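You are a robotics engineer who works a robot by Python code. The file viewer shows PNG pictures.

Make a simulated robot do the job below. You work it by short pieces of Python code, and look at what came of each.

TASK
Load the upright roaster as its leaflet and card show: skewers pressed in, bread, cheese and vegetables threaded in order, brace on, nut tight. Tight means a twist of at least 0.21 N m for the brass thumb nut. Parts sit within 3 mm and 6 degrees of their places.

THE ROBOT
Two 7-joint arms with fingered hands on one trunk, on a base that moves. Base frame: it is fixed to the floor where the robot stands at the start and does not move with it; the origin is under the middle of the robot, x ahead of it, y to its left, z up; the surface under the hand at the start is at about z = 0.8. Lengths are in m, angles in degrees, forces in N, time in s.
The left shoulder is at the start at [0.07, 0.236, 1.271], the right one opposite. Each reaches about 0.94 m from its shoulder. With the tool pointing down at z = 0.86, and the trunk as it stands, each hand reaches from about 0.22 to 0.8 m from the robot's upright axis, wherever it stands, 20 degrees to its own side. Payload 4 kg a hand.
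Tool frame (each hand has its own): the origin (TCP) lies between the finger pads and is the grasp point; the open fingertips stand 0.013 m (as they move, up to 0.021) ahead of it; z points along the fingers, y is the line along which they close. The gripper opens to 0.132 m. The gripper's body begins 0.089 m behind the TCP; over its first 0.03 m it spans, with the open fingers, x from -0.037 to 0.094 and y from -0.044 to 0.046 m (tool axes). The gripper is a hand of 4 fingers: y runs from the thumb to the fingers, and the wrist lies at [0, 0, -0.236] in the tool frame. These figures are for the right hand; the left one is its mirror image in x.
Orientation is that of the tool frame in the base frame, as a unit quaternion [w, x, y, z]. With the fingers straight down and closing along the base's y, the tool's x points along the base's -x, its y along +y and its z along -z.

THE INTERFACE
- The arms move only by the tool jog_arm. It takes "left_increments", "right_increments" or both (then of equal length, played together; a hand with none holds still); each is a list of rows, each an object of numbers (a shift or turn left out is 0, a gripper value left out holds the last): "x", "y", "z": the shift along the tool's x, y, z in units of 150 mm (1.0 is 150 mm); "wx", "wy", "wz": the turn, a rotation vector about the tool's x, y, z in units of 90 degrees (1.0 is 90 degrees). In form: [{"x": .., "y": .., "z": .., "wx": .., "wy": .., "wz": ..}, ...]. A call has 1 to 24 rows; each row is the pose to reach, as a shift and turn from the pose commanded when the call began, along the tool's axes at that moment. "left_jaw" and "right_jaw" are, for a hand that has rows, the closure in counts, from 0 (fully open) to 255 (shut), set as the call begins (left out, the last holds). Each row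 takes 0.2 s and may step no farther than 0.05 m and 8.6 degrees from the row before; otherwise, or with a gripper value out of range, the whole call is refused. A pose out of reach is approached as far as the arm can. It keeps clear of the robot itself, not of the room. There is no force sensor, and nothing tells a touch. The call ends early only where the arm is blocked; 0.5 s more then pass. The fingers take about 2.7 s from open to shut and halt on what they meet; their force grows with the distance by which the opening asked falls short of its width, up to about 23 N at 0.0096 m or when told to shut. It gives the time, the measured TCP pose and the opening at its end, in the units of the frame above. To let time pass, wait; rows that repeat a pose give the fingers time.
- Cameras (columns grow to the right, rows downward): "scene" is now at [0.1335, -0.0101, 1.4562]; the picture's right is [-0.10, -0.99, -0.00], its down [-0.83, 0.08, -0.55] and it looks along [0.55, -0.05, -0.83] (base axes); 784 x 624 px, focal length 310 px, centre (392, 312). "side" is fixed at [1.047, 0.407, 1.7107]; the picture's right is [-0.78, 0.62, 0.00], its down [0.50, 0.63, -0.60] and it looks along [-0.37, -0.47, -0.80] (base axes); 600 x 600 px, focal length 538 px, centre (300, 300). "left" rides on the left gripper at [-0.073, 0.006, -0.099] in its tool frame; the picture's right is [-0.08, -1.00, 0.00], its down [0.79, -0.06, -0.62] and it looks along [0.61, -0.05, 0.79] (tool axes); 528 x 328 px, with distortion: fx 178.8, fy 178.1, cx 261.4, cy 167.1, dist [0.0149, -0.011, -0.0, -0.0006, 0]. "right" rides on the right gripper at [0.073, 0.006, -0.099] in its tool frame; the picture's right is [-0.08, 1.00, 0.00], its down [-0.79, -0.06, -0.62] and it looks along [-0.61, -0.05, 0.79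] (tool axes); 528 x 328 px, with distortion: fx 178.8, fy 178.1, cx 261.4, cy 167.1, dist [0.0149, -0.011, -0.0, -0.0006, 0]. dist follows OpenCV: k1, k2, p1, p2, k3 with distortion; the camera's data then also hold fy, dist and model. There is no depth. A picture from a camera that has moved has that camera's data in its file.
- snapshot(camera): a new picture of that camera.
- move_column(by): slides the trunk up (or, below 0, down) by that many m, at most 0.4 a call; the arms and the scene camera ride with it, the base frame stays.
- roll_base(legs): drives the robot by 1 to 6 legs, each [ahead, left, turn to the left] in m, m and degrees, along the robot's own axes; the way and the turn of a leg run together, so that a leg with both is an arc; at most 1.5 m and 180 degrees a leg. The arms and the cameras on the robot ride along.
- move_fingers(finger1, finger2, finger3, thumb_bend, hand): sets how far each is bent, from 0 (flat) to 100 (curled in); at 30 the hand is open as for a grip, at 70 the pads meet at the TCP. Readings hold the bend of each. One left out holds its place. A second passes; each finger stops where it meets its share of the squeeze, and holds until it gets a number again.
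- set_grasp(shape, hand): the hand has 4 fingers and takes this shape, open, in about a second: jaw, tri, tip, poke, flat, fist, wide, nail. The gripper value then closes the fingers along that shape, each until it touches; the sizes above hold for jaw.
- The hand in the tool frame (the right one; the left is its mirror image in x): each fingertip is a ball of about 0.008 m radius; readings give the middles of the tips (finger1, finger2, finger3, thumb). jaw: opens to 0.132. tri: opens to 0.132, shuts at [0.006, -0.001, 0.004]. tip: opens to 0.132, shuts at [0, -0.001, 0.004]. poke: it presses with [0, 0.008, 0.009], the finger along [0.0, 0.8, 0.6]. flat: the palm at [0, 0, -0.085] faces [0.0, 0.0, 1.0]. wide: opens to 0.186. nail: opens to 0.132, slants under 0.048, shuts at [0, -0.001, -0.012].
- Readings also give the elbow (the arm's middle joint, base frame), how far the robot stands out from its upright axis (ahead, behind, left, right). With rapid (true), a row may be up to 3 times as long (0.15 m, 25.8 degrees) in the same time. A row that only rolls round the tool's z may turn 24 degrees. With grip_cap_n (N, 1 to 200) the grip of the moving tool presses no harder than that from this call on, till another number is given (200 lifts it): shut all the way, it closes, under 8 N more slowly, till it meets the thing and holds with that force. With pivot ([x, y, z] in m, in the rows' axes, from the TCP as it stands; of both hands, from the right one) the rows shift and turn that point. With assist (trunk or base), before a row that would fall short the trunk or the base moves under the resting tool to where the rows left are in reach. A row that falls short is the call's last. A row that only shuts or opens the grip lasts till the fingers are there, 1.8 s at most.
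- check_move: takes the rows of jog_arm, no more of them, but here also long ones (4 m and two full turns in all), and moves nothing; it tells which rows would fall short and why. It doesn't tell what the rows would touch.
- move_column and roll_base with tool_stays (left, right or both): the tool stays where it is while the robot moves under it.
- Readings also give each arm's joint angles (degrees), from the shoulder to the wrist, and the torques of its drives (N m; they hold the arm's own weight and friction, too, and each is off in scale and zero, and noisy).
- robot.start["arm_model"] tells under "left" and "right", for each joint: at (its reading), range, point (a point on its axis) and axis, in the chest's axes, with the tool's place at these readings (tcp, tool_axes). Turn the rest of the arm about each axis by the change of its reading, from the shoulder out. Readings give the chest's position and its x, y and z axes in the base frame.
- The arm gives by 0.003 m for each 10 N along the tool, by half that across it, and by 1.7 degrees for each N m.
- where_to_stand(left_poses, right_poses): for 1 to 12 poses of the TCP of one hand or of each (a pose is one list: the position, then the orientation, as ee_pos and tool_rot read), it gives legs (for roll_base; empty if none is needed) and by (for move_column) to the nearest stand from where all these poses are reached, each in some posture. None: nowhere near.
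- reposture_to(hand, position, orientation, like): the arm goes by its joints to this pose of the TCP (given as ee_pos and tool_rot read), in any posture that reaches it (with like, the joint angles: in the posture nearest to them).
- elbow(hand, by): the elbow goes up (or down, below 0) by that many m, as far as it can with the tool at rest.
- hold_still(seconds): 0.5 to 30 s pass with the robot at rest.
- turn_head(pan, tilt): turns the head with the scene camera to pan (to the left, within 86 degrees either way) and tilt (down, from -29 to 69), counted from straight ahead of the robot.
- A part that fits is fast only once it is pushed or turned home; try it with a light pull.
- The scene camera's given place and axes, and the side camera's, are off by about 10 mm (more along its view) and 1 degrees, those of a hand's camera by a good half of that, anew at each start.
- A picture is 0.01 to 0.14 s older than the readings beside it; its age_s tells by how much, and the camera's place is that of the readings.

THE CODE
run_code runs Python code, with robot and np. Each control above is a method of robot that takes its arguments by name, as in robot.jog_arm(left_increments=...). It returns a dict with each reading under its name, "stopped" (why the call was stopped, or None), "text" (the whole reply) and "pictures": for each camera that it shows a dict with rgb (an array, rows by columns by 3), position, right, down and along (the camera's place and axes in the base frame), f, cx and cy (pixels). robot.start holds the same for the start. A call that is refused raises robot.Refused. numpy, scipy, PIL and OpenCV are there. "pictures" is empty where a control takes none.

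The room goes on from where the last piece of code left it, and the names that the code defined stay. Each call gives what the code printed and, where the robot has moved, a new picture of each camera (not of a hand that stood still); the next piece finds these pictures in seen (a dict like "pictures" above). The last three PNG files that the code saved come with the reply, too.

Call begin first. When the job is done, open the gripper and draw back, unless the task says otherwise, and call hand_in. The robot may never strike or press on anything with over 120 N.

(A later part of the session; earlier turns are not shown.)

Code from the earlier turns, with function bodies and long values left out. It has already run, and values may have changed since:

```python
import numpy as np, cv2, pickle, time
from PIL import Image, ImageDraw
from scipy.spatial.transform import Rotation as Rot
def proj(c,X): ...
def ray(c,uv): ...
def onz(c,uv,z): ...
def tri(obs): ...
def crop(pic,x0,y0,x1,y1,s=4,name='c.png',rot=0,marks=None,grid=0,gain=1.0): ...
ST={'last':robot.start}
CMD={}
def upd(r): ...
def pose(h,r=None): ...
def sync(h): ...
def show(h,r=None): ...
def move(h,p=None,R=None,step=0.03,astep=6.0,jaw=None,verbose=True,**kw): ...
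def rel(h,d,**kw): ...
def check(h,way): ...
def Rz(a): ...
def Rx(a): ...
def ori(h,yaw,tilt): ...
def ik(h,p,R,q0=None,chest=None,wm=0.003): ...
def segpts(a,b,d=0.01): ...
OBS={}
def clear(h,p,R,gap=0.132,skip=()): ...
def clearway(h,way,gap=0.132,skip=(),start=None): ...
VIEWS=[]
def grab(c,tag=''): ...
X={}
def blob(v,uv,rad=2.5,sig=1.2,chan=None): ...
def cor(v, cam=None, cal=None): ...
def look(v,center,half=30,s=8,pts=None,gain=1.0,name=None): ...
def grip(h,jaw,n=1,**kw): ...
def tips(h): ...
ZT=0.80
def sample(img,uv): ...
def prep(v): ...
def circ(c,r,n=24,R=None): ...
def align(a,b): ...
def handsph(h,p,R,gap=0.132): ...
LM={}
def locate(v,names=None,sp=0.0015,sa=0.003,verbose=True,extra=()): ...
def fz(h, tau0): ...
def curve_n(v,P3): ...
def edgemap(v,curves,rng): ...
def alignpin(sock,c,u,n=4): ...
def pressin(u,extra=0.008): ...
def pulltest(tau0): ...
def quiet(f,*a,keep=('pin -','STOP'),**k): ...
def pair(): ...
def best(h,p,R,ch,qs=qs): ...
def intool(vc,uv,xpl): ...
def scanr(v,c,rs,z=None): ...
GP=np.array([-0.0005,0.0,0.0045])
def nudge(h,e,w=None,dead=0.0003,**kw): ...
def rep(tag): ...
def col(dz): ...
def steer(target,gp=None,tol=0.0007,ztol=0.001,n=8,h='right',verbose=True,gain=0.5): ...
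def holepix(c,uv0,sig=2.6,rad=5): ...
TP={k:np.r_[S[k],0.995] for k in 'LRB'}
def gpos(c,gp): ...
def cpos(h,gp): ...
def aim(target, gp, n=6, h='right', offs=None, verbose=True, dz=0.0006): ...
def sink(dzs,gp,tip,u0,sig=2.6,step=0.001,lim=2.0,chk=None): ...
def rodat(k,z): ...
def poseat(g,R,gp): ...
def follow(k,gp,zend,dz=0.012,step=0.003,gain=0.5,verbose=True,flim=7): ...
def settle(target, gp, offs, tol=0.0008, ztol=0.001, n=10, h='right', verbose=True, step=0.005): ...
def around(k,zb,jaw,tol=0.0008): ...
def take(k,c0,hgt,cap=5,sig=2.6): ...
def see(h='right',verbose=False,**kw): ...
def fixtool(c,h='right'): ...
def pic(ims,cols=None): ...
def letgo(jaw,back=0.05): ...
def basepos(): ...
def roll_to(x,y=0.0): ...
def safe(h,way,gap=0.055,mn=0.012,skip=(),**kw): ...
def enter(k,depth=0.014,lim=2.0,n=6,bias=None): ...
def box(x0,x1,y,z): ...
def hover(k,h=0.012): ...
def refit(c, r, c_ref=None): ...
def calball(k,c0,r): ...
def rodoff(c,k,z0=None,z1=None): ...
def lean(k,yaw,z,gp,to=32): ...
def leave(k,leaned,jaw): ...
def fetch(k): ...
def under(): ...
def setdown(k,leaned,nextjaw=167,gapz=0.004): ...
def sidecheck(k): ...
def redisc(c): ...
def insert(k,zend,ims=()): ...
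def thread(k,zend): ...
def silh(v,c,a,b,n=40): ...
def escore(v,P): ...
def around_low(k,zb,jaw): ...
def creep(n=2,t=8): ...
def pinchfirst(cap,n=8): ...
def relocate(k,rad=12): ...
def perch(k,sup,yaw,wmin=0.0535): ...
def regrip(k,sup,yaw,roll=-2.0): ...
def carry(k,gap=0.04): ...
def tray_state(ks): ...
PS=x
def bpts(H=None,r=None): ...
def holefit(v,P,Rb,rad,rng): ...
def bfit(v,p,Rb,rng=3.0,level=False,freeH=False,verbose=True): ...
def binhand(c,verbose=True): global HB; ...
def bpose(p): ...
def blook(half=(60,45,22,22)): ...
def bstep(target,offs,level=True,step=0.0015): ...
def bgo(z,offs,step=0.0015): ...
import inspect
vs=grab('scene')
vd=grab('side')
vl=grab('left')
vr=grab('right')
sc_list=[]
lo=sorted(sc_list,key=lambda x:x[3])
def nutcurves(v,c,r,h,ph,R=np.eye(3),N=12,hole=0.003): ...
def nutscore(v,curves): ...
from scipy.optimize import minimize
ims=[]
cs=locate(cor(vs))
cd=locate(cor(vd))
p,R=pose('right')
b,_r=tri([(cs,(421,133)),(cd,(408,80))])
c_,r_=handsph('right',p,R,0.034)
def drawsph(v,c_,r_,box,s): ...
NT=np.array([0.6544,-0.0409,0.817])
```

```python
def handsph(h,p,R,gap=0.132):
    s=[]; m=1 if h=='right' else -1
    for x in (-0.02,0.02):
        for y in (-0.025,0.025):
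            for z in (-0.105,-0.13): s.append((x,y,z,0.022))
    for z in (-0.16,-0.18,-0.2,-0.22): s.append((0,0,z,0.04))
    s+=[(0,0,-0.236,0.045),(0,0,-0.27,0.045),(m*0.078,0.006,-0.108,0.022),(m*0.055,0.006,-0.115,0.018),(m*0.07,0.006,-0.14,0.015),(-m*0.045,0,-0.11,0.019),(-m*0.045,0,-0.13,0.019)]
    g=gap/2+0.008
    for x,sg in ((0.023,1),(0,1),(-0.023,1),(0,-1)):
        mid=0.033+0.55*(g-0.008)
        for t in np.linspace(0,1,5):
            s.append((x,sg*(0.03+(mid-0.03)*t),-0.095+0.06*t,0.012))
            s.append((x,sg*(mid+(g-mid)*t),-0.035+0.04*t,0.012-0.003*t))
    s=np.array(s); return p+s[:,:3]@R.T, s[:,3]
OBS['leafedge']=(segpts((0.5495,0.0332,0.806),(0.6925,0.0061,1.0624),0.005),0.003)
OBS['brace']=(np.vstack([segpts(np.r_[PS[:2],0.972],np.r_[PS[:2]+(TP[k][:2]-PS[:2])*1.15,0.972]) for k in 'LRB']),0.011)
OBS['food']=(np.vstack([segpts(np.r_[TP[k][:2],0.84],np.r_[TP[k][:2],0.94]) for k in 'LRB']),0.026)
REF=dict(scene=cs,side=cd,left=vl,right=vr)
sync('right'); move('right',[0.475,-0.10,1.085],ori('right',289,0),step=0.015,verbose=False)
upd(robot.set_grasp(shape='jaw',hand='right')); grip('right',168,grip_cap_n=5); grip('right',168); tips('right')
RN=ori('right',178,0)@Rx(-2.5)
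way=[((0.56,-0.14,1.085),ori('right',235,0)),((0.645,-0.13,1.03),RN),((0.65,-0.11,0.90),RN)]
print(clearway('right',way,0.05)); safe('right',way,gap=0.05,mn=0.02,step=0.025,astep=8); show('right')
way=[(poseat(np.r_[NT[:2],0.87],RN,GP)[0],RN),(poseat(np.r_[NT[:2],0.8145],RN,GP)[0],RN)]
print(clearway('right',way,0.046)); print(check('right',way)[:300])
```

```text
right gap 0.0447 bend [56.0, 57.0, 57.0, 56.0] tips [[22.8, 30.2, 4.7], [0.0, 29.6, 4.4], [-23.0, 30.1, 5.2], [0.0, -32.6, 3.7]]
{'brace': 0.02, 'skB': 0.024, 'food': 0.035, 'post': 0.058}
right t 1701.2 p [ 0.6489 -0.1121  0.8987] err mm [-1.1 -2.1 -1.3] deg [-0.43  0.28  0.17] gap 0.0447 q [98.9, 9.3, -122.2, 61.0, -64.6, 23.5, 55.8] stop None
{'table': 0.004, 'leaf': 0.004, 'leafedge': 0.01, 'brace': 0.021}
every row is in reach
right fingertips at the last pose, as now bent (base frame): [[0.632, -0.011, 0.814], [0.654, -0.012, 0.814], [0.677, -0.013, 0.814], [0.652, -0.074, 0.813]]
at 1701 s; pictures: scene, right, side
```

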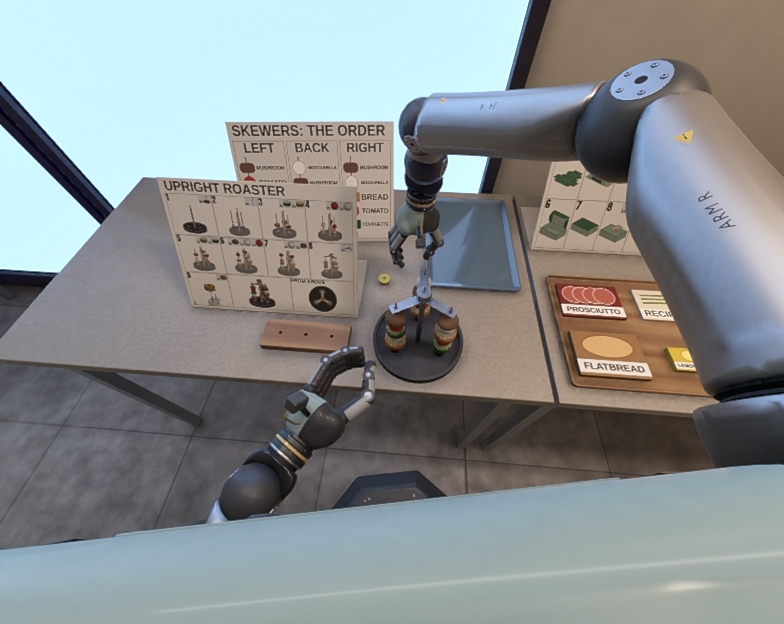

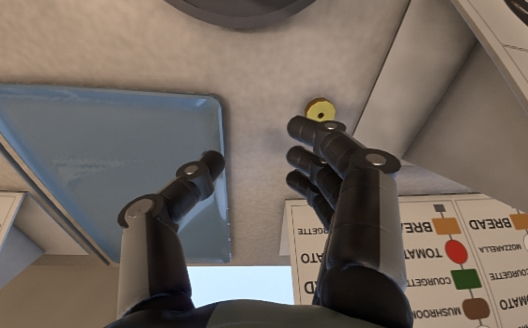

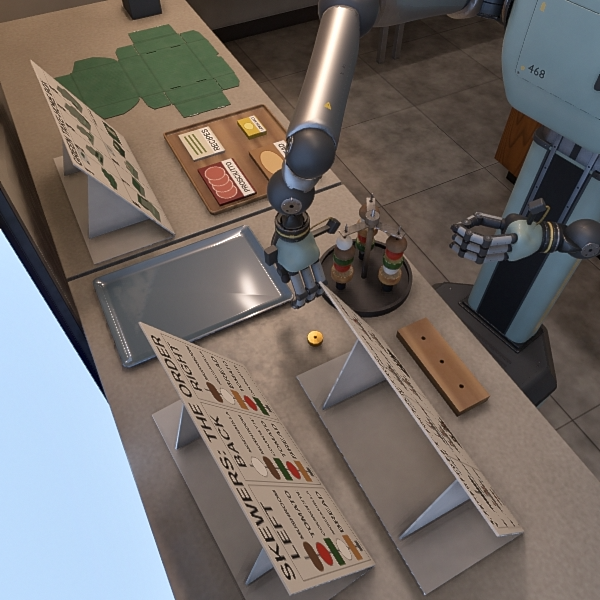

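```python
def worst(p,R,gap,k):
    c,r=handsph('right',p,R,gap); pts,ro=OBS[k]; D=np.linalg.norm(c[:,None]-pts[None],axis=2)-r[:,None]-ro; i,j=np.unravel_index(D.argmin(),D.shape)
    return round(D.min(),4),(R.T@(c[i]-p)).round(3).tolist(),pts[j].round(3).tolist()
for yaw in (178,208):
  for tl in (0,-1.5):
    R_=ori('right',yaw,tl)@Rx(-2.5)
    for z in (0.87,0.85,0.832,0.8145):
        p_=poseat(np.r_[NT[:2],z],R_,GP)[0]; print(yaw,tl,z,worst(p_,R_,0.046,'leaf'),worst(p_,R_,0.046,'leafedge'))
c=see(verbose=True); 
mk=np.vstack([proj(c,OBS['leafedge'][0]),proj(c,NT)[None]])
print(onz(c,(419,0),0.806),onz(c,(353,135),0.806))
crop(c,200,0,528,240,s=4,name='a.png',marks=mk,grid=20)
```

```text
178 0 0.87 (np.float64(0.0045), [0.023, 0.046, -0.035], [0.624, 0.021, 0.916]) (np.float64(0.0097), [0.023, 0.042, -0.05], [0.621, 0.02, 0.934])
178 0 0.85 (np.float64(0.0099), [0.023, 0.042, -0.05], [0.624, 0.021, 0.916]) (np.float64(0.0119), [0.02, 0.025, -0.105], [0.638, 0.016, 0.965])
178 0 0.832 (np.float64(0.0132), [0.02, 0.025, -0.105], [0.637, 0.018, 0.943]) (np.float64(0.0126), [0.02, 0.025, -0.13], [0.641, 0.016, 0.97])
178 0 0.8145 (np.float64(0.0148), [0.02, 0.025, -0.13], [0.637, 0.018, 0.943]) (np.float64(0.0139), [0.02, 0.025, -0.13], [0.633, 0.017, 0.956])
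178 -1.5 0.87 (np.float64(0.0041), [0.023, 0.046, -0.035], [0.624, 0.021, 0.916]) (np.float64(0.0092), [0.023, 0.042, -0.05], [0.621, 0.02, 0.934])
178 -1.5 0.85 (np.float64(0.0096), [0.023, 0.042, -0.05], [0.624, 0.021, 0.916]) (np.float64(0.012), [0.02, 0.025, -0.105], [0.636, 0.017, 0.961])
178 -1.5 0.832 (np.float64(0.0135), [0.02, 0.025, -0.105], [0.637, 0.018, 0.943]) (np.float64(0.0131), [0.02, 0.025, -0.13], [0.638, 0.016, 0.965])
178 -1.5 0.8145 (np.float64(0.0146), [0.02, 0.025, -0.105], [0.63, 0.019, 0.929]) (np.float64(0.0138), [0.02, 0.025, -0.13], [0.631, 0.018, 0.952])
208 0 0.87 (np.float64(0.0037), [-0.02, 0.025, -0.13], [0.665, 0.013, 0.999]) (np.float64(0.0019), [-0.02, 0.025, -0.13], [0.663, 0.012, 1.009])
208 0 0.85 (np.float64(0.0045), [-0.02, 0.025, -0.13], [0.658, 0.014, 0.985]) (np.float64(0.0057), [-0.02, 0.025, -0.13], [0.653, 0.014, 0.992])
208 0 0.832 (np.float64(0.0077), [-0.02, 0.025, -0.13], [0.651, 0.016, 0.971]) (np.float64(0.011), [-0.02, 0.025, -0.13], [0.646, 0.015, 0.978])
208 0 0.8145 (np.float64(0.0123), [-0.02, 0.025, -0.13], [0.644, 0.017, 0.957]) (np.float64(0.0158), [-0.0, -0.0, -0.236], [0.685, 0.008, 1.049])
208 -1.5 0.87 (np.float64(0.0049), [-0.02, 0.025, -0.105], [0.658, 0.014, 0.985]) (np.float64(0.0037), [-0.02, 0.025, -0.13], [0.663, 0.012, 1.009])
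208 -1.5 0.85 (np.float64(0.0059), [-0.02, 0.025, -0.13], [0.658, 0.014, 0.985]) (np.float64(0.0063), [-0.02, 0.025, -0.13], [0.653, 0.014, 0.992])
208 -1.5 0.832 (np.float64(0.0083), [-0.02, 0.025, -0.13], [0.651, 0.016, 0.971]) (np.float64(0.011), [-0.02, 0.025, -0.13], [0.646, 0.015, 0.978])
208 -1.5 0.8145 (np.float64(0.0123), [-0.02, 0.025, -0.13], [0.644, 0.017, 0.957]) (np.float64(0.0169), [-0.02, 0.025, -0.13], [0.638, 0.016, 0.965])
locate right {'nut': 0.1, 'k0': 0.3} shift [ 0.3 -1.8  1. ] [ 0.    0.03 -0.06]
[0.5689 0.0361 0.806 ] [0.6917 0.0056 0.806 ]
at 1701 s; pictures: a.png
```

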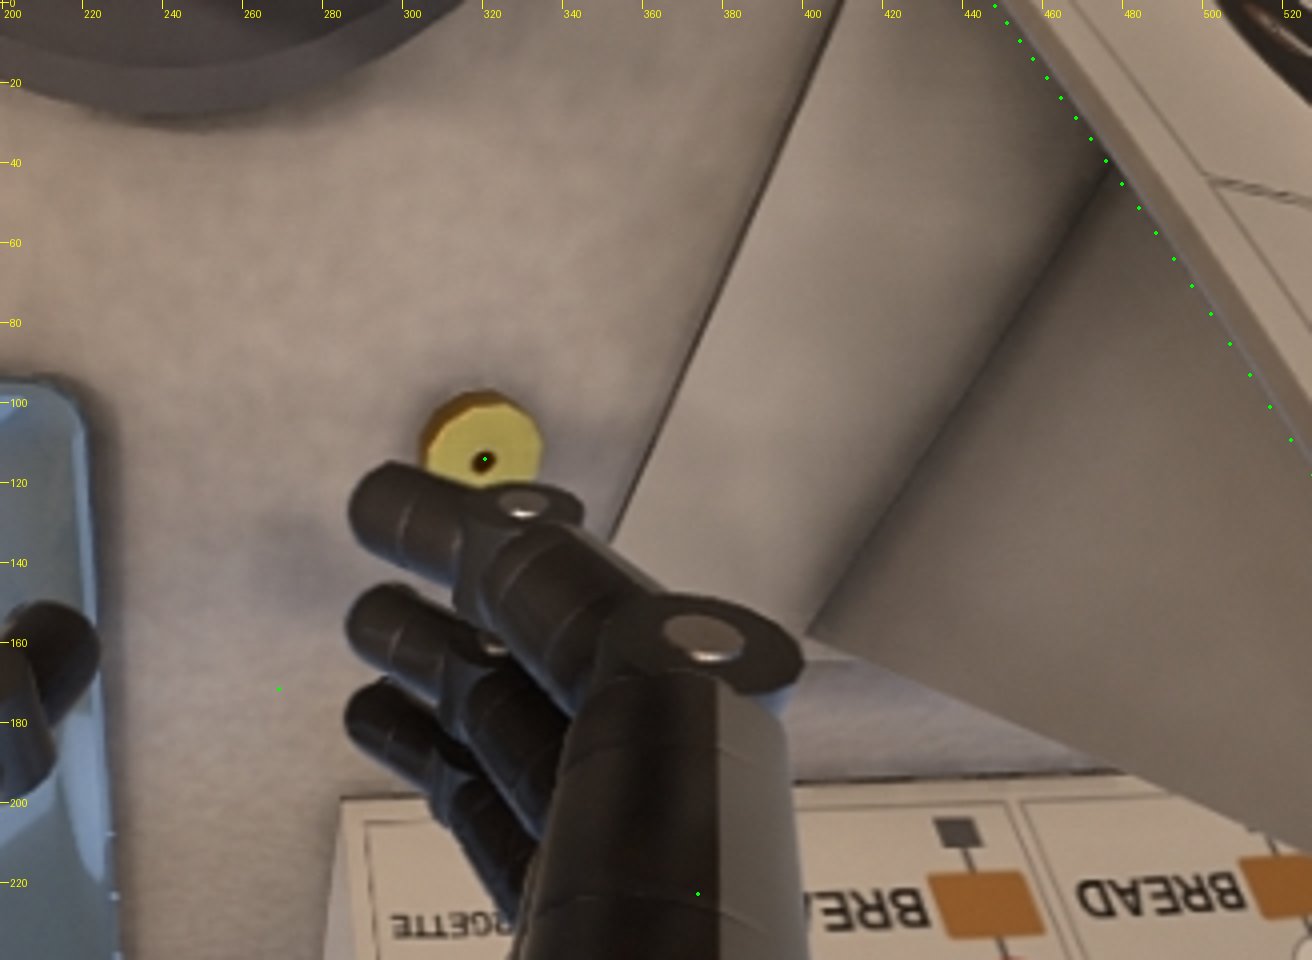

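```python
P1=poseat(np.r_[NT[0],-0.085,0.838],RN,GP)[0]; P2=poseat(np.r_[NT[:2]+[0,-0.002],0.836],RN,GP)[0]
safe('right',[(P1,RN,0.015),(P2,RN,0.008)],gap=0.046,mn=0.011)
offs=[]; NH=X['nut'].copy()
c,e=settle(np.r_[NH[:2],0.832],GP,offs,tol=0.0012,ztol=0.002,n=5,step=0.004); show('right'); print(np.array(offs)*1e3)
def nutfit(c,top,ph=13.0,R=np.eye(3),r=0.0159,h=0.011,mask=None,free=(0,1,2,5),verbose=True):
    # edge fit of the 12-sided nut; mask(U) keeps the points that the fingers do not hide
    cv=nutcurves(c,top,r,h,ph,R,hole=0.0032); U0=np.vstack([proj(c,P) for P in cv]); keep=np.ones(len(U0),bool) if mask is None else mask(U0)
    loc=[(P-top)@R for P in cv]; img=prep(c); free=list(free)
    def model(y):
        x=np.zeros(6); x[free]=y; Rn=Rot.from_rotvec(np.radians([2*x[3],2*x[4],0])).as_matrix()@R@Rz(4*x[5]); return top+x[:3]*1e-3,Rn,x
    def f(y,ret=False):
        p,Rn,x=model(y); UN=[curve_n(c,p+P@Rn.T) for P in loc]; U=np.vstack([a for a,b in UN])[keep]; N=np.vstack([b for a,b in UN])[keep]
        if ret: return U
        return -np.sqrt(np.minimum(np.linalg.norm(sample(img,U+0.5*N)-sample(img,U-0.5*N),axis=-1),0.6)).mean()
    n=len(free); y0=np.zeros(n)
    for k in range(2):
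        s=minimize(f,y0,method='Nelder-Mead',options=dict(initial_simplex=np.vstack([y0,y0+np.eye(n)*(0.6 if k==0 else -0.4)]),xatol=0.02,fatol=1e-4)); y0=s.x
    p,Rn,x=model(s.x)
    if verbose: print('nut top',p,'tilt',np.degrees(Rn[:2,2]).round(1),'phase',round(ph+4*x[5],1),'score',round(-s.fun,3))
    return p,Rn,f(s.x,True)
p_,R_,U=nutfit(c,NT); u=proj(c,NT)
print('nut in tool',(c['tR'].T@(p_-c['tp'])*1e3).round(1))
crop(c,u[0]-70,u[1]-60,u[0]+70,u[1]+60,s=7,name='a.png',marks=U,grid=20)
```

```text
settle 2 [[-0.4, -4.2, 2.1], [-0.1, -0.4, 0.7]]
right t 1704.6 p [ 0.6551 -0.0397  0.8367] err mm [ 0.7 -0.8 -1.4] deg [-0.43  0.28  0.17] gap 0.0447 q [89.6, -4.6, -125.0, 42.9, -62.3, 25.9, 55.3] stop None
[[-0.024  -2.7138 -1.94  ]
 [-0.1448 -3.0877 -0.9022]]
nut top [ 0.6541 -0.0409  0.8182] tilt [0. 0.] phase 12.0 score 0.683
nut in tool [ 0.1  0.3 19.1]
at 1705 s; pictures: scene, right, side, a.png
```

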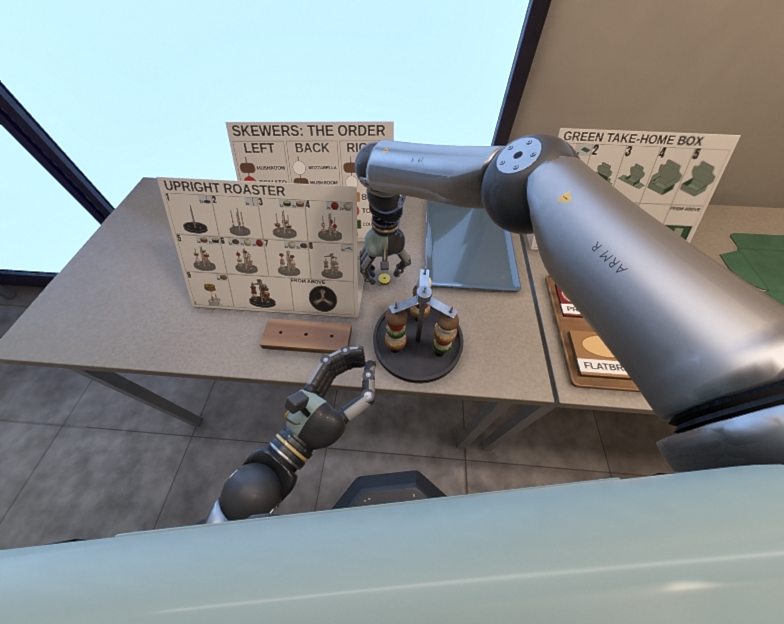

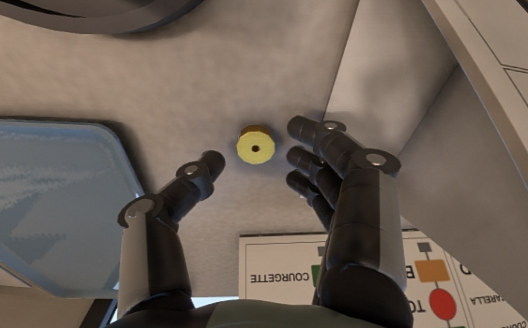

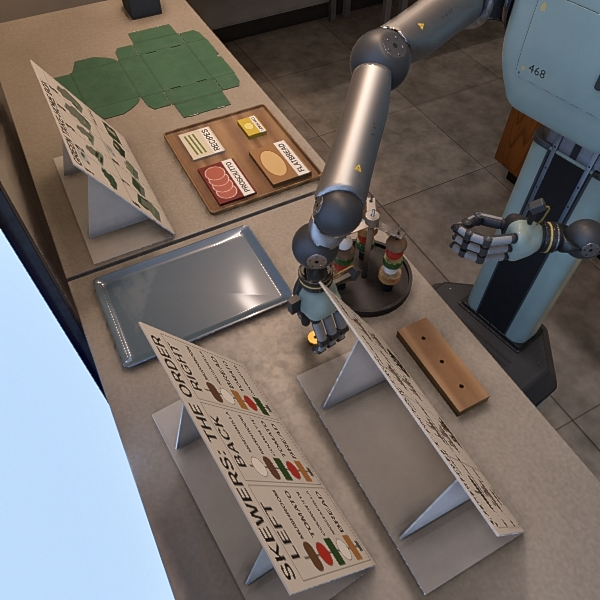

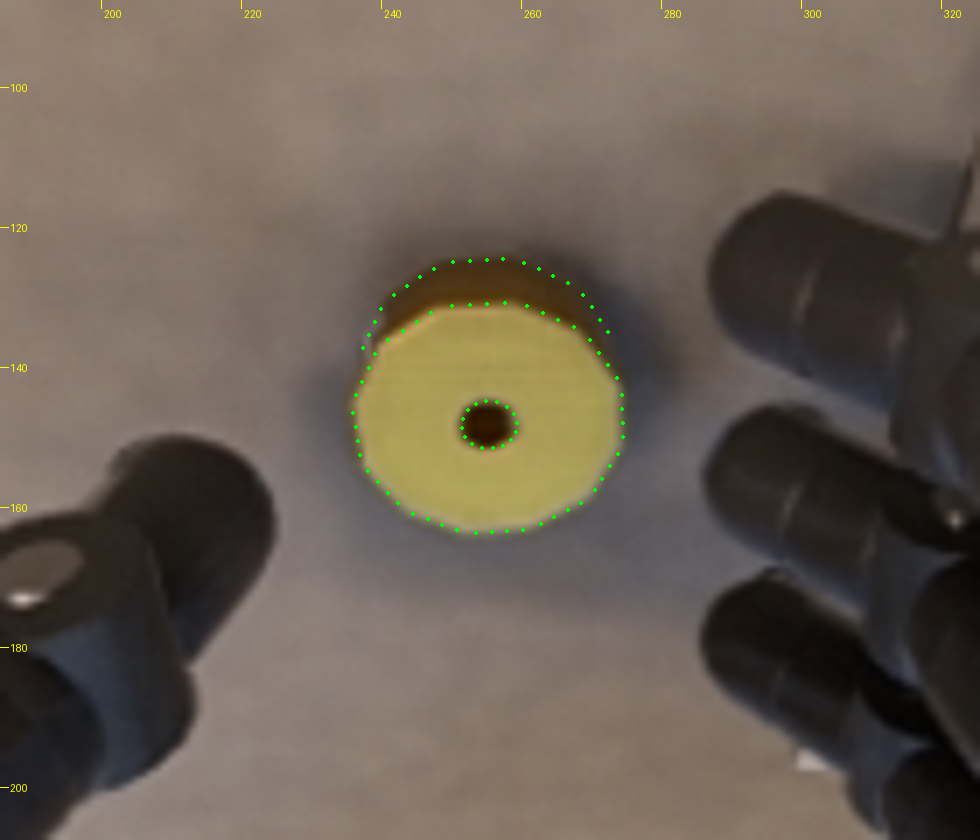

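```python
c,e=settle(np.r_[NH[:2],0.8195],GP,offs,tol=0.0008,ztol=0.001,n=6,step=0.003); assert np.abs(e[:2]).max()<0.003
m=np.mean(offs[-5:],0); tau0=np.array(ST['last']['right_joint torques']); log=[]
for i in range(14):
    rel('right',np.r_[NH[:2],0.8160-0.0006*i]-m-cpos('right',GP),step=0.0015,verbose=False); c0=see(); g=gpos(c0,GP); F=fz('right',tau0); e=g[:2]-NH[:2]
    print(round(0.8160-0.0006*i,4),(e*1e3).round(1),round(float(g[2]),4),F,'read z',ST['last']['right_ee_pos'][2])
    if F[2]>3: break
tips('right'); p_,R_,U=nutfit(c0,NT); print('nut in tool',(c0['tR'].T@(p_-c0['tp'])*1e3).round(1))
u=proj(c0,NT); crop(c0,u[0]-70,u[1]-60,u[0]+70,u[1]+60,s=7,name='a.png',marks=U,grid=20)
```

```text
settle 3 [[-0.0, -0.3, 13.2], [0.8, 0.5, 0.6], [0.7, 0.6, 0.4]]
0.816 [ 1.4 -0. ] 0.8161 [-0.5  0.3  0.1] read z 0.8212
0.8154 [0. 0.] 0.815 [-0.7 -0.4  1.2] read z 0.8181
0.8148 [-0.1  0.7] 0.8148 [ 0.   0.7 -0.3] read z 0.8181
0.8142 [-1.3  0.9] 0.8153 [-0.2  0.7 -0. ] read z 0.8182
0.8136 [-1.6  1. ] 0.8151 [ 0.1  1.2 -0.4] read z 0.8182
0.813 [0.3 0.1] 0.8124 [-0.4  0.5  1. ] read z 0.8168
0.8124 [0.2 1.4] 0.8117 [ 0.5  0.2 -1. ] read z 0.8168
0.8118 [0.3 0.6] 0.8116 [-1.6 -0.1  2.2] read z 0.8169
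0.8112 [2.1 4. ] 0.8117 [-0.7 -0.4  1.3] read z 0.8147
0.8106 [0.4 0.5] 0.8104 [-0.3 -0.5  4.3] read z 0.8145
right gap 0.0446 bend [56.0, 57.0, 57.0, 56.0] tips [[22.8, 30.2, 4.7], [0.0, 29.6, 4.4], [-23.0, 30.1, 5.2], [-0.2, -31.5, 3.6]]
nut top [ 0.6551 -0.0411  0.8169] tilt [0. 0.] phase 11.7 score 0.7
nut in tool [-0.4  0.1 -2. ]
at 1711 s; pictures: scene, right, left, side, a.png
```

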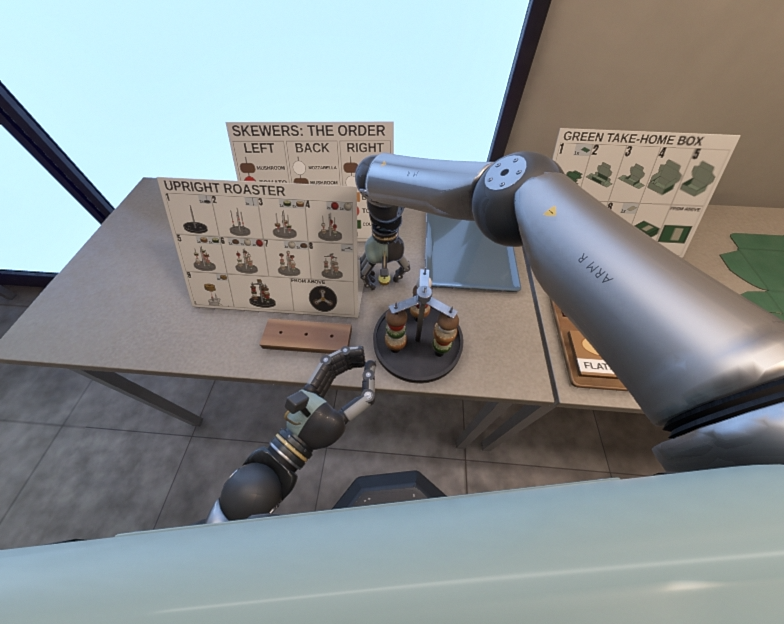

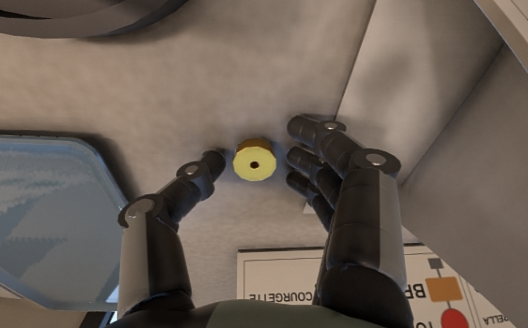

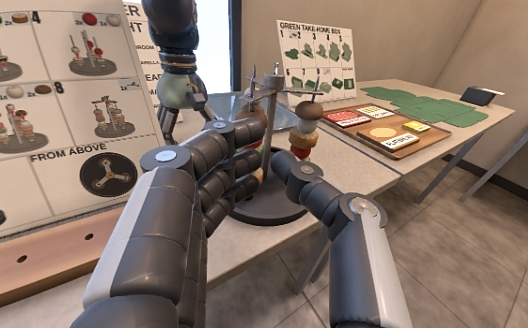

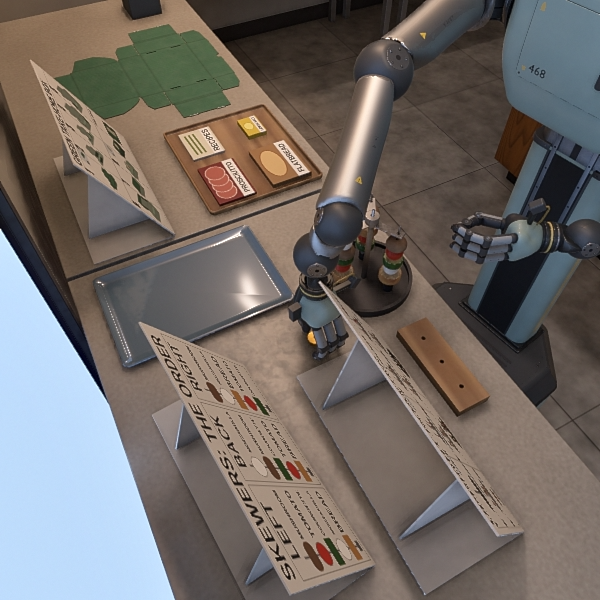

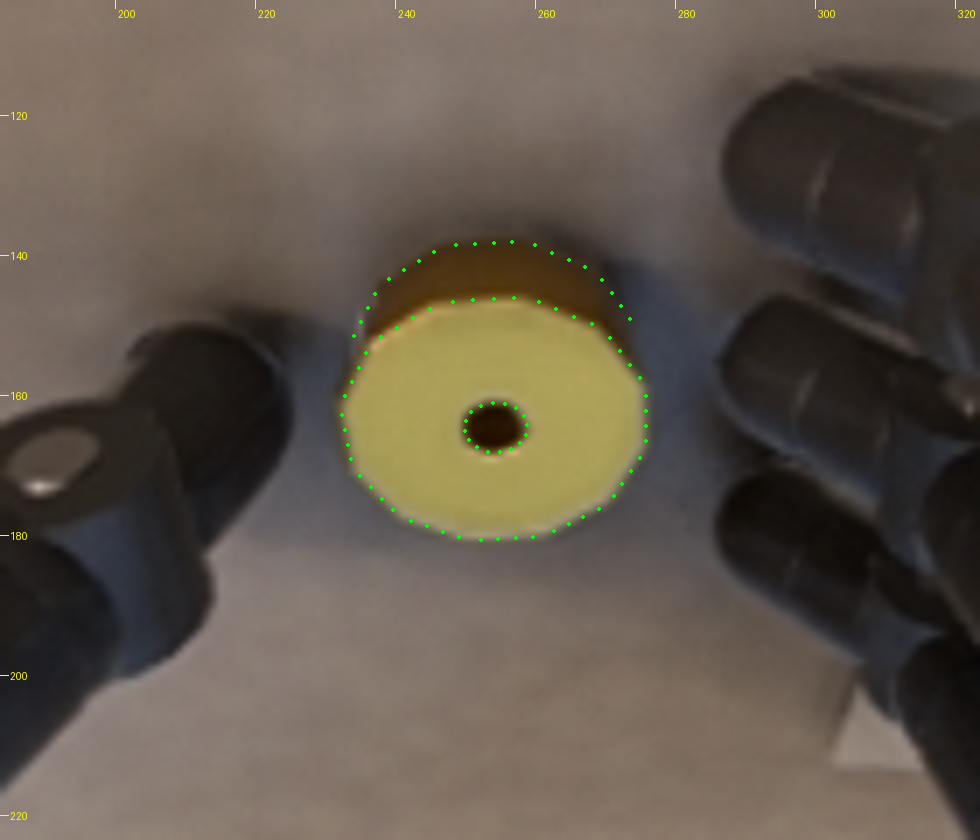

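```python
c0,e=settle(np.r_[NH[:2]+[0.0002,0],0.8122],GP,offs,tol=0.0008,ztol=0.0006,n=12,step=0.0015); print(fz('right',tau0)); assert np.abs(e).max()<0.002
def nuthand(c,top,R,free=(0,1,2,3,4,5),mask=None,verbose=True):
    # nut pose in the tool frame, from a start guess in the tool frame
    p_,R_,U=nutfit(c,c['tp']+c['tR']@top,0,c['tR']@R,mask=mask,free=free,verbose=False)
    t=c['tR'].T@(p_-c['tp']); Rt=c['tR'].T@R_
    if verbose: print('nut top in tool',(t*1e3).round(1),'tilt in world',np.degrees(R_[:2,2]).round(1),'phase',round(np.degrees(np.arctan2(R_[1,0],R_[0,0])),1))
    return t,Rt,U
NB=nuthand(c0,c0['tR'].T@(NT+[0.0005,0,0]-c0['tp']),c0['tR'].T@Rz(12),free=(0,1,2,5))
LMN=LM.pop('nut'); u0,_=blob(c0,proj(c0,NT),5,2.6)
for i in range(2): grip('right',255,grip_cap_n=5)
tips('right'); c1=see(); u1,_=blob(c1,u0,7,2.6); print(u0,u1,fz('right',tau0))
grip('right',255,grip_cap_n=5); tips('right'); c2=see(); u2,_=blob(c2,u0,7,2.6); print(u2)
pic([crop(c,u0[0]-55,u0[1]-55,u0[0]+55,u0[1]+45,s=5,name=None,grid=20,gain=1.3) for c in (c0,c1,c2)])
```

```text
settle 11 [[-0.4, 3.6, -0.1], [1.0, -1.3, 0.3], [0.8, -0.8, 0.5]]
[ 0.1  1.  -0.9]
nut top in tool [ 0.5  1.2 -0.2] tilt in world [0. 0.] phase 13.1
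right gap 0.0166 bend [71.0, 62.0, 71.0, 62.0] tips [[23.6, 5.8, 4.5], [0.0, 22.1, 5.6], [-23.8, 5.7, 5.4], [0.1, -21.8, 2.7]]
[255.4375 161.6875] [255.4375 162.3125] [-0.3  0.5  1.1]
right gap 0.0169 bend [72.0, 61.0, 71.0, 62.0] tips [[23.0, 5.0, 4.5], [0.0, 22.1, 5.6], [-23.8, 5.7, 5.4], [0.1, -21.8, 2.7]]
[256.6875 162.3125]
at 1720 s; pictures: scene, right, left, side, p55.png
```

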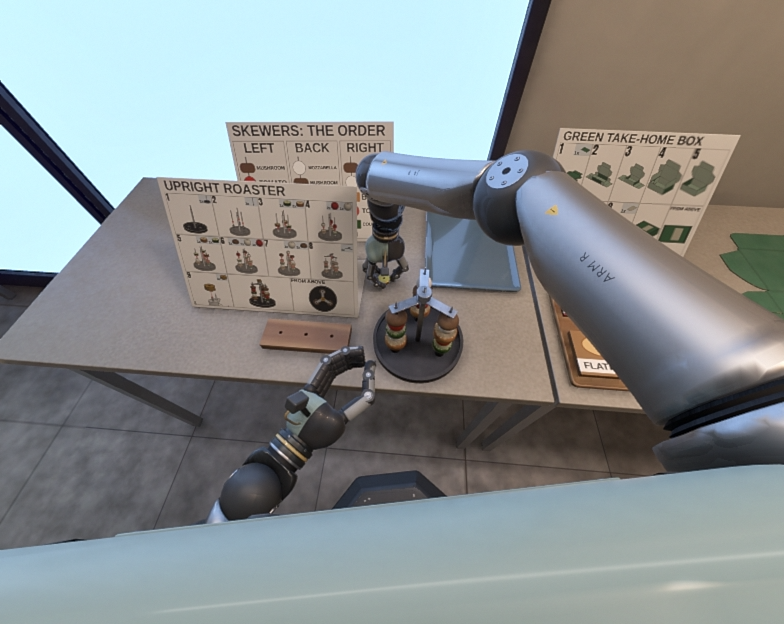

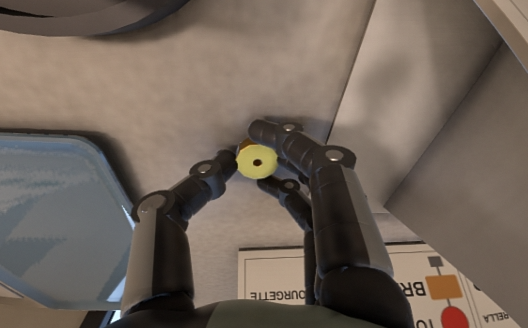

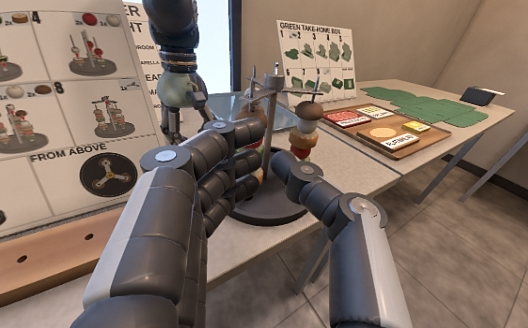

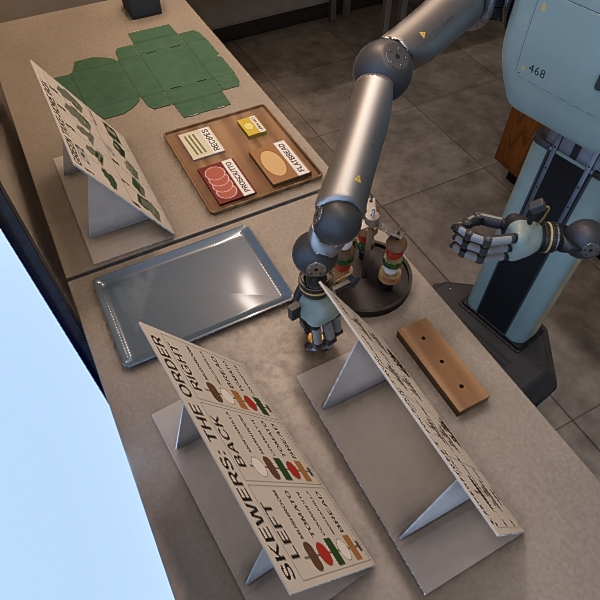

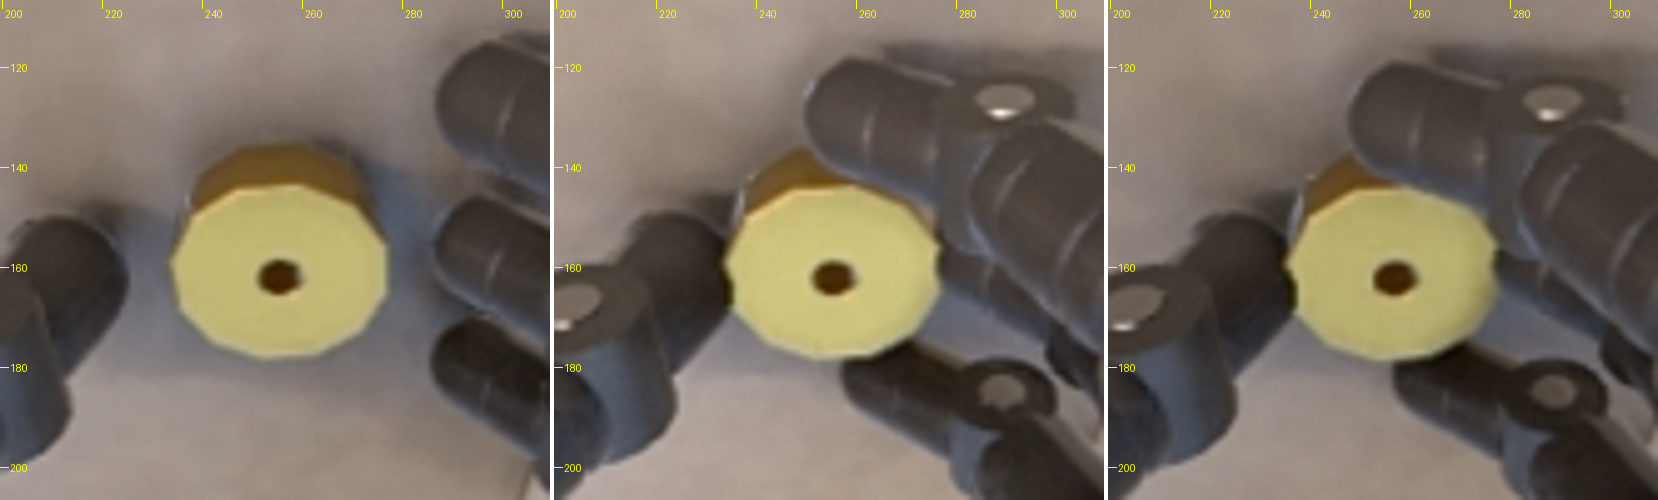

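```python
def nmask(c,t,Rt):
    # keep the edge points that the fingers leave free in the hand's picture
    u=proj(c,c['tp']+c['tR']@t)
    def mk(U):
        d=U-u; hid=((d[:,0]>-9)&(d[:,1]<-19))|((d[:,0]>1)&(d[:,1]<-8))|((d[:,0]>16)&(d[:,1]<8))|((d[:,0]<-18)&(abs(d[:,1])<8)); return ~hid
    return mk
def nsee(verbose=True,free=(0,1,2,3,4,5),**kw):
    global NB
    c=see(**kw); u,_=blob(c,proj(c,c['tp']+c['tR']@NB[0]),7,2.6)
    t=NB[0]
    if u is not None:
        d=c['tR'].T@ray(c,u); o=c['tR'].T@(c['position']-c['tp']); t=o+d*(NB[0][2]-o[2])/d[2]
    NB=nuthand(c,t,NB[1],free=free,mask=nmask(c,t,NB[1]),verbose=verbose); c['u']=u; c['U']=NB[2]
    return c
def ncrop(c,s=5): return crop(c,200,110,310,210,s=s,name=None,marks=c.get('U'),gain=1.3)
ca=nsee(); print(ca['u'])
rel('right',[0,-0.002,0.008],step=0.002,verbose=False); cb=nsee(); print(cb['u'],fz('right',tau0)); tips('right')
upd(robot.hold_still(seconds=4)); cc=nsee(); print(cc['u']); tips('right')
pic([ncrop(c) for c in (ca,cb,cc)])
```

```text
nut top in tool [ 0.1  1.6 -0.6] tilt in world [ 0.8 -1.2] phase 16.8
[256.6875 162.3125]
nut top in tool [ 0.6  1.9 -1.1] tilt in world [1.1 0.2] phase 16.7
[256.6875 162.3125] [ 0.7  0.8 -1. ]
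right gap 0.017 bend [72.0, 62.0, 71.0, 62.0] tips [[23.0, 5.0, 4.5], [0.0, 22.1, 5.6], [-23.8, 5.7, 5.4], [0.1, -21.8, 2.7]]
nut top in tool [ 0.7  2.  -1.1] tilt in world [1.2 0. ] phase 16.6
[256.5625 162.3125]
right gap 0.017 bend [72.0, 62.0, 71.0, 62.0] tips [[23.0, 5.0, 4.5], [0.0, 22.1, 5.6], [-23.8, 5.7, 5.4], [0.1, -21.8, 2.7]]
at 1725 s; pictures: scene, right, side, p56.png
```

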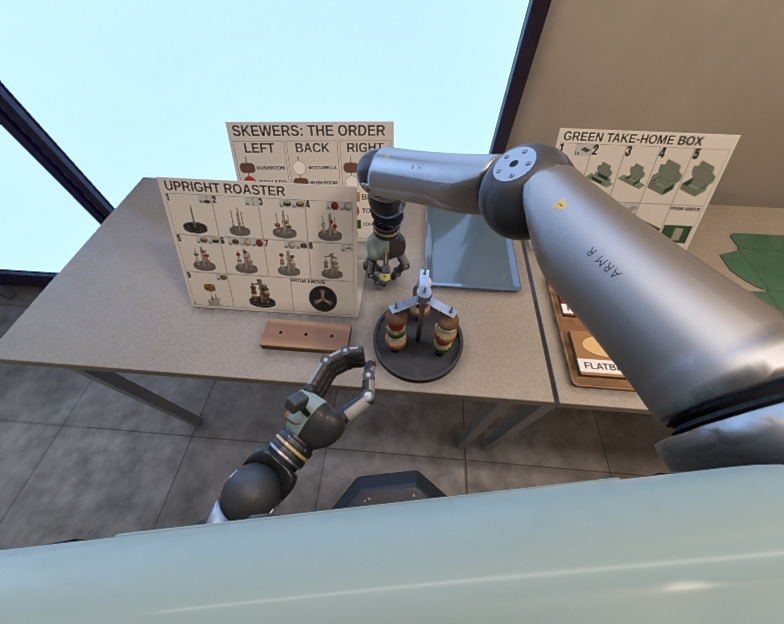

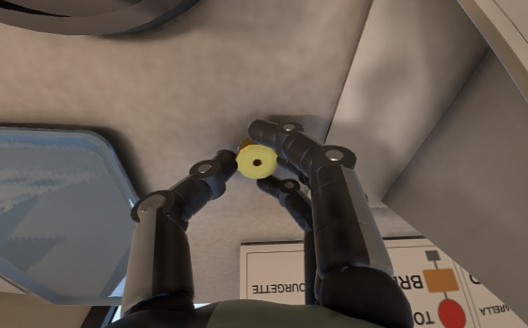

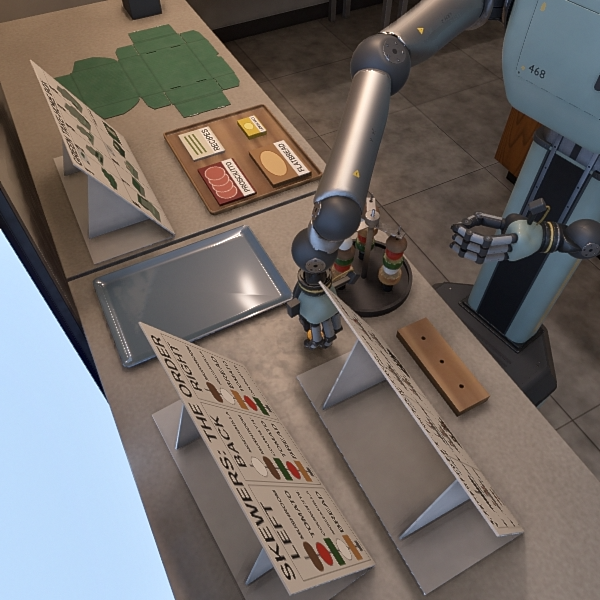

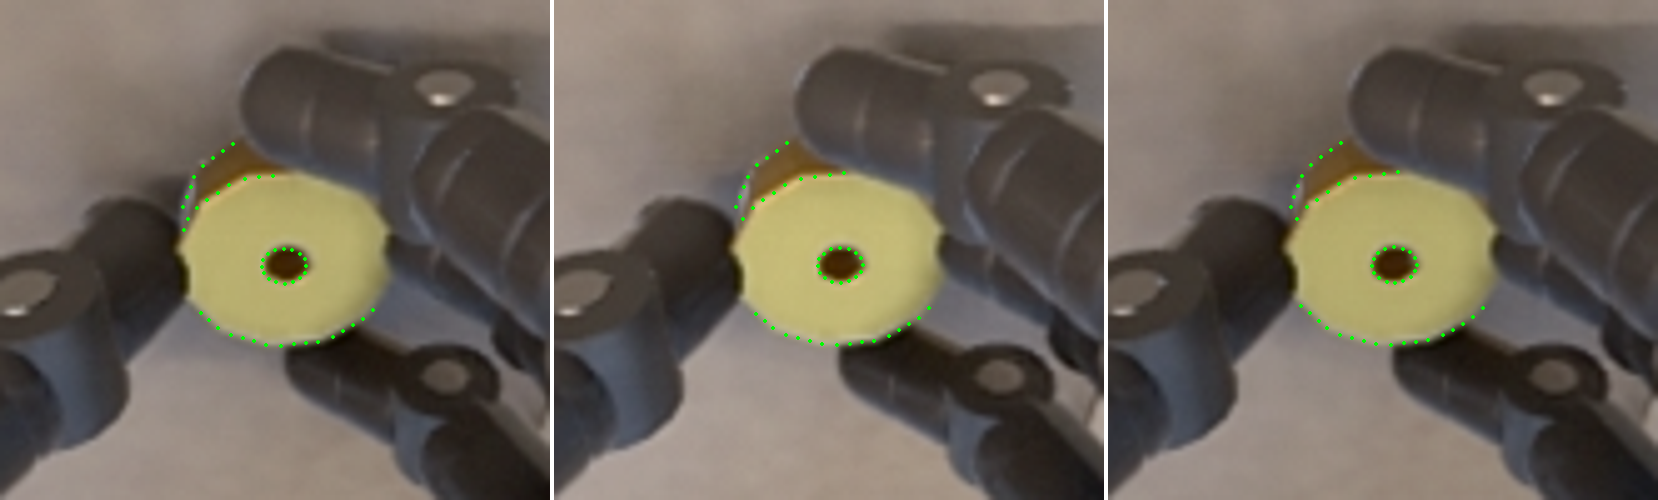

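```python
NTOP=np.array([0.0004,0.0017,-0.0005]); NU=c0['tR'].T@np.array([0,0,1.]); print('axis in tool',NU)
def nori(yaw): 
    R=ori('right',yaw,0); return align(R@NU,[0,0,1])@R
p,R=CMD['right']
way=[((0.657,-0.075,0.832),None,0.01),((0.665,-0.13,0.90),None,0.02),((0.665,-0.14,1.02),None,0.025),((0.61,-0.15,1.07),nori(215),0.02)]
print(clearway('right',way,0.03)); safe('right',way,gap=0.03,mn=0.011,skip=('table',),astep=8)
c=nsee(); print(c['u'])
way=[((0.53,-0.13,1.07),nori(285),0.02),(np.r_[PS[:2],1.06],nori(358),0.02)]
print(clearway('right',way,0.03)); safe('right',way,gap=0.03,mn=0.015,astep=8); show('right')
c=nsee(verbose=True); print(c['u'], (gpos(c,NTOP)-PS)*1e3); see(verbose=True)
vl2=grab('left')
mk=np.vstack([proj(c,circ(np.r_[PS[:2],0.991],0.0135,16)),proj(c,PS)[None]]+[proj(c,TP[k])[None] for k in 'LRB']+[proj(c,LM[k])[None] for k in LM])
crop(c,130,20,400,240,s=5,name='a.png',marks=mk,gain=1.2,grid=20); crop(vl2,220,0,340,110,s=8,name='b.png',gain=1.2,grid=20)
```

```text
axis in tool [ 0.0022  0.0365 -0.9993]
{'table': 0.013, 'food': 0.016, 'brace': 0.019, 'leafedge': 0.022}
nut top in tool [ 0.8  2.  -1.1] tilt in world [0.9 1.1] phase 54.9
[256.4375 162.3125]
{'post': 0.037, 'skB': 0.053, 'skR': 0.053, 'skL': 0.057}
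right t 1734.1 p [ 0.4685 -0.1035  1.0596] err mm [-0.3 -2.7 -0.4] deg [-0.31 -0.02  0.17] gap 0.017 q [134.9, 17.6, -127.1, 113.5, -56.8, 30.7, -88.5] stop None
nut top in tool [ 1.3  2.2 -2. ] tilt in world [-4.4 -2.9] phase -158.4
[255.6875 162.1875] [ 0.233  -3.4856 52.9437]
locate right {'k1': 0.1, 'k2': 0.1} shift [ 1.5 -0.8 -0.6] [-0.09 -0.12 -0.09]
at 1734 s; pictures: scene, right, left, side, a.png, b.png
```

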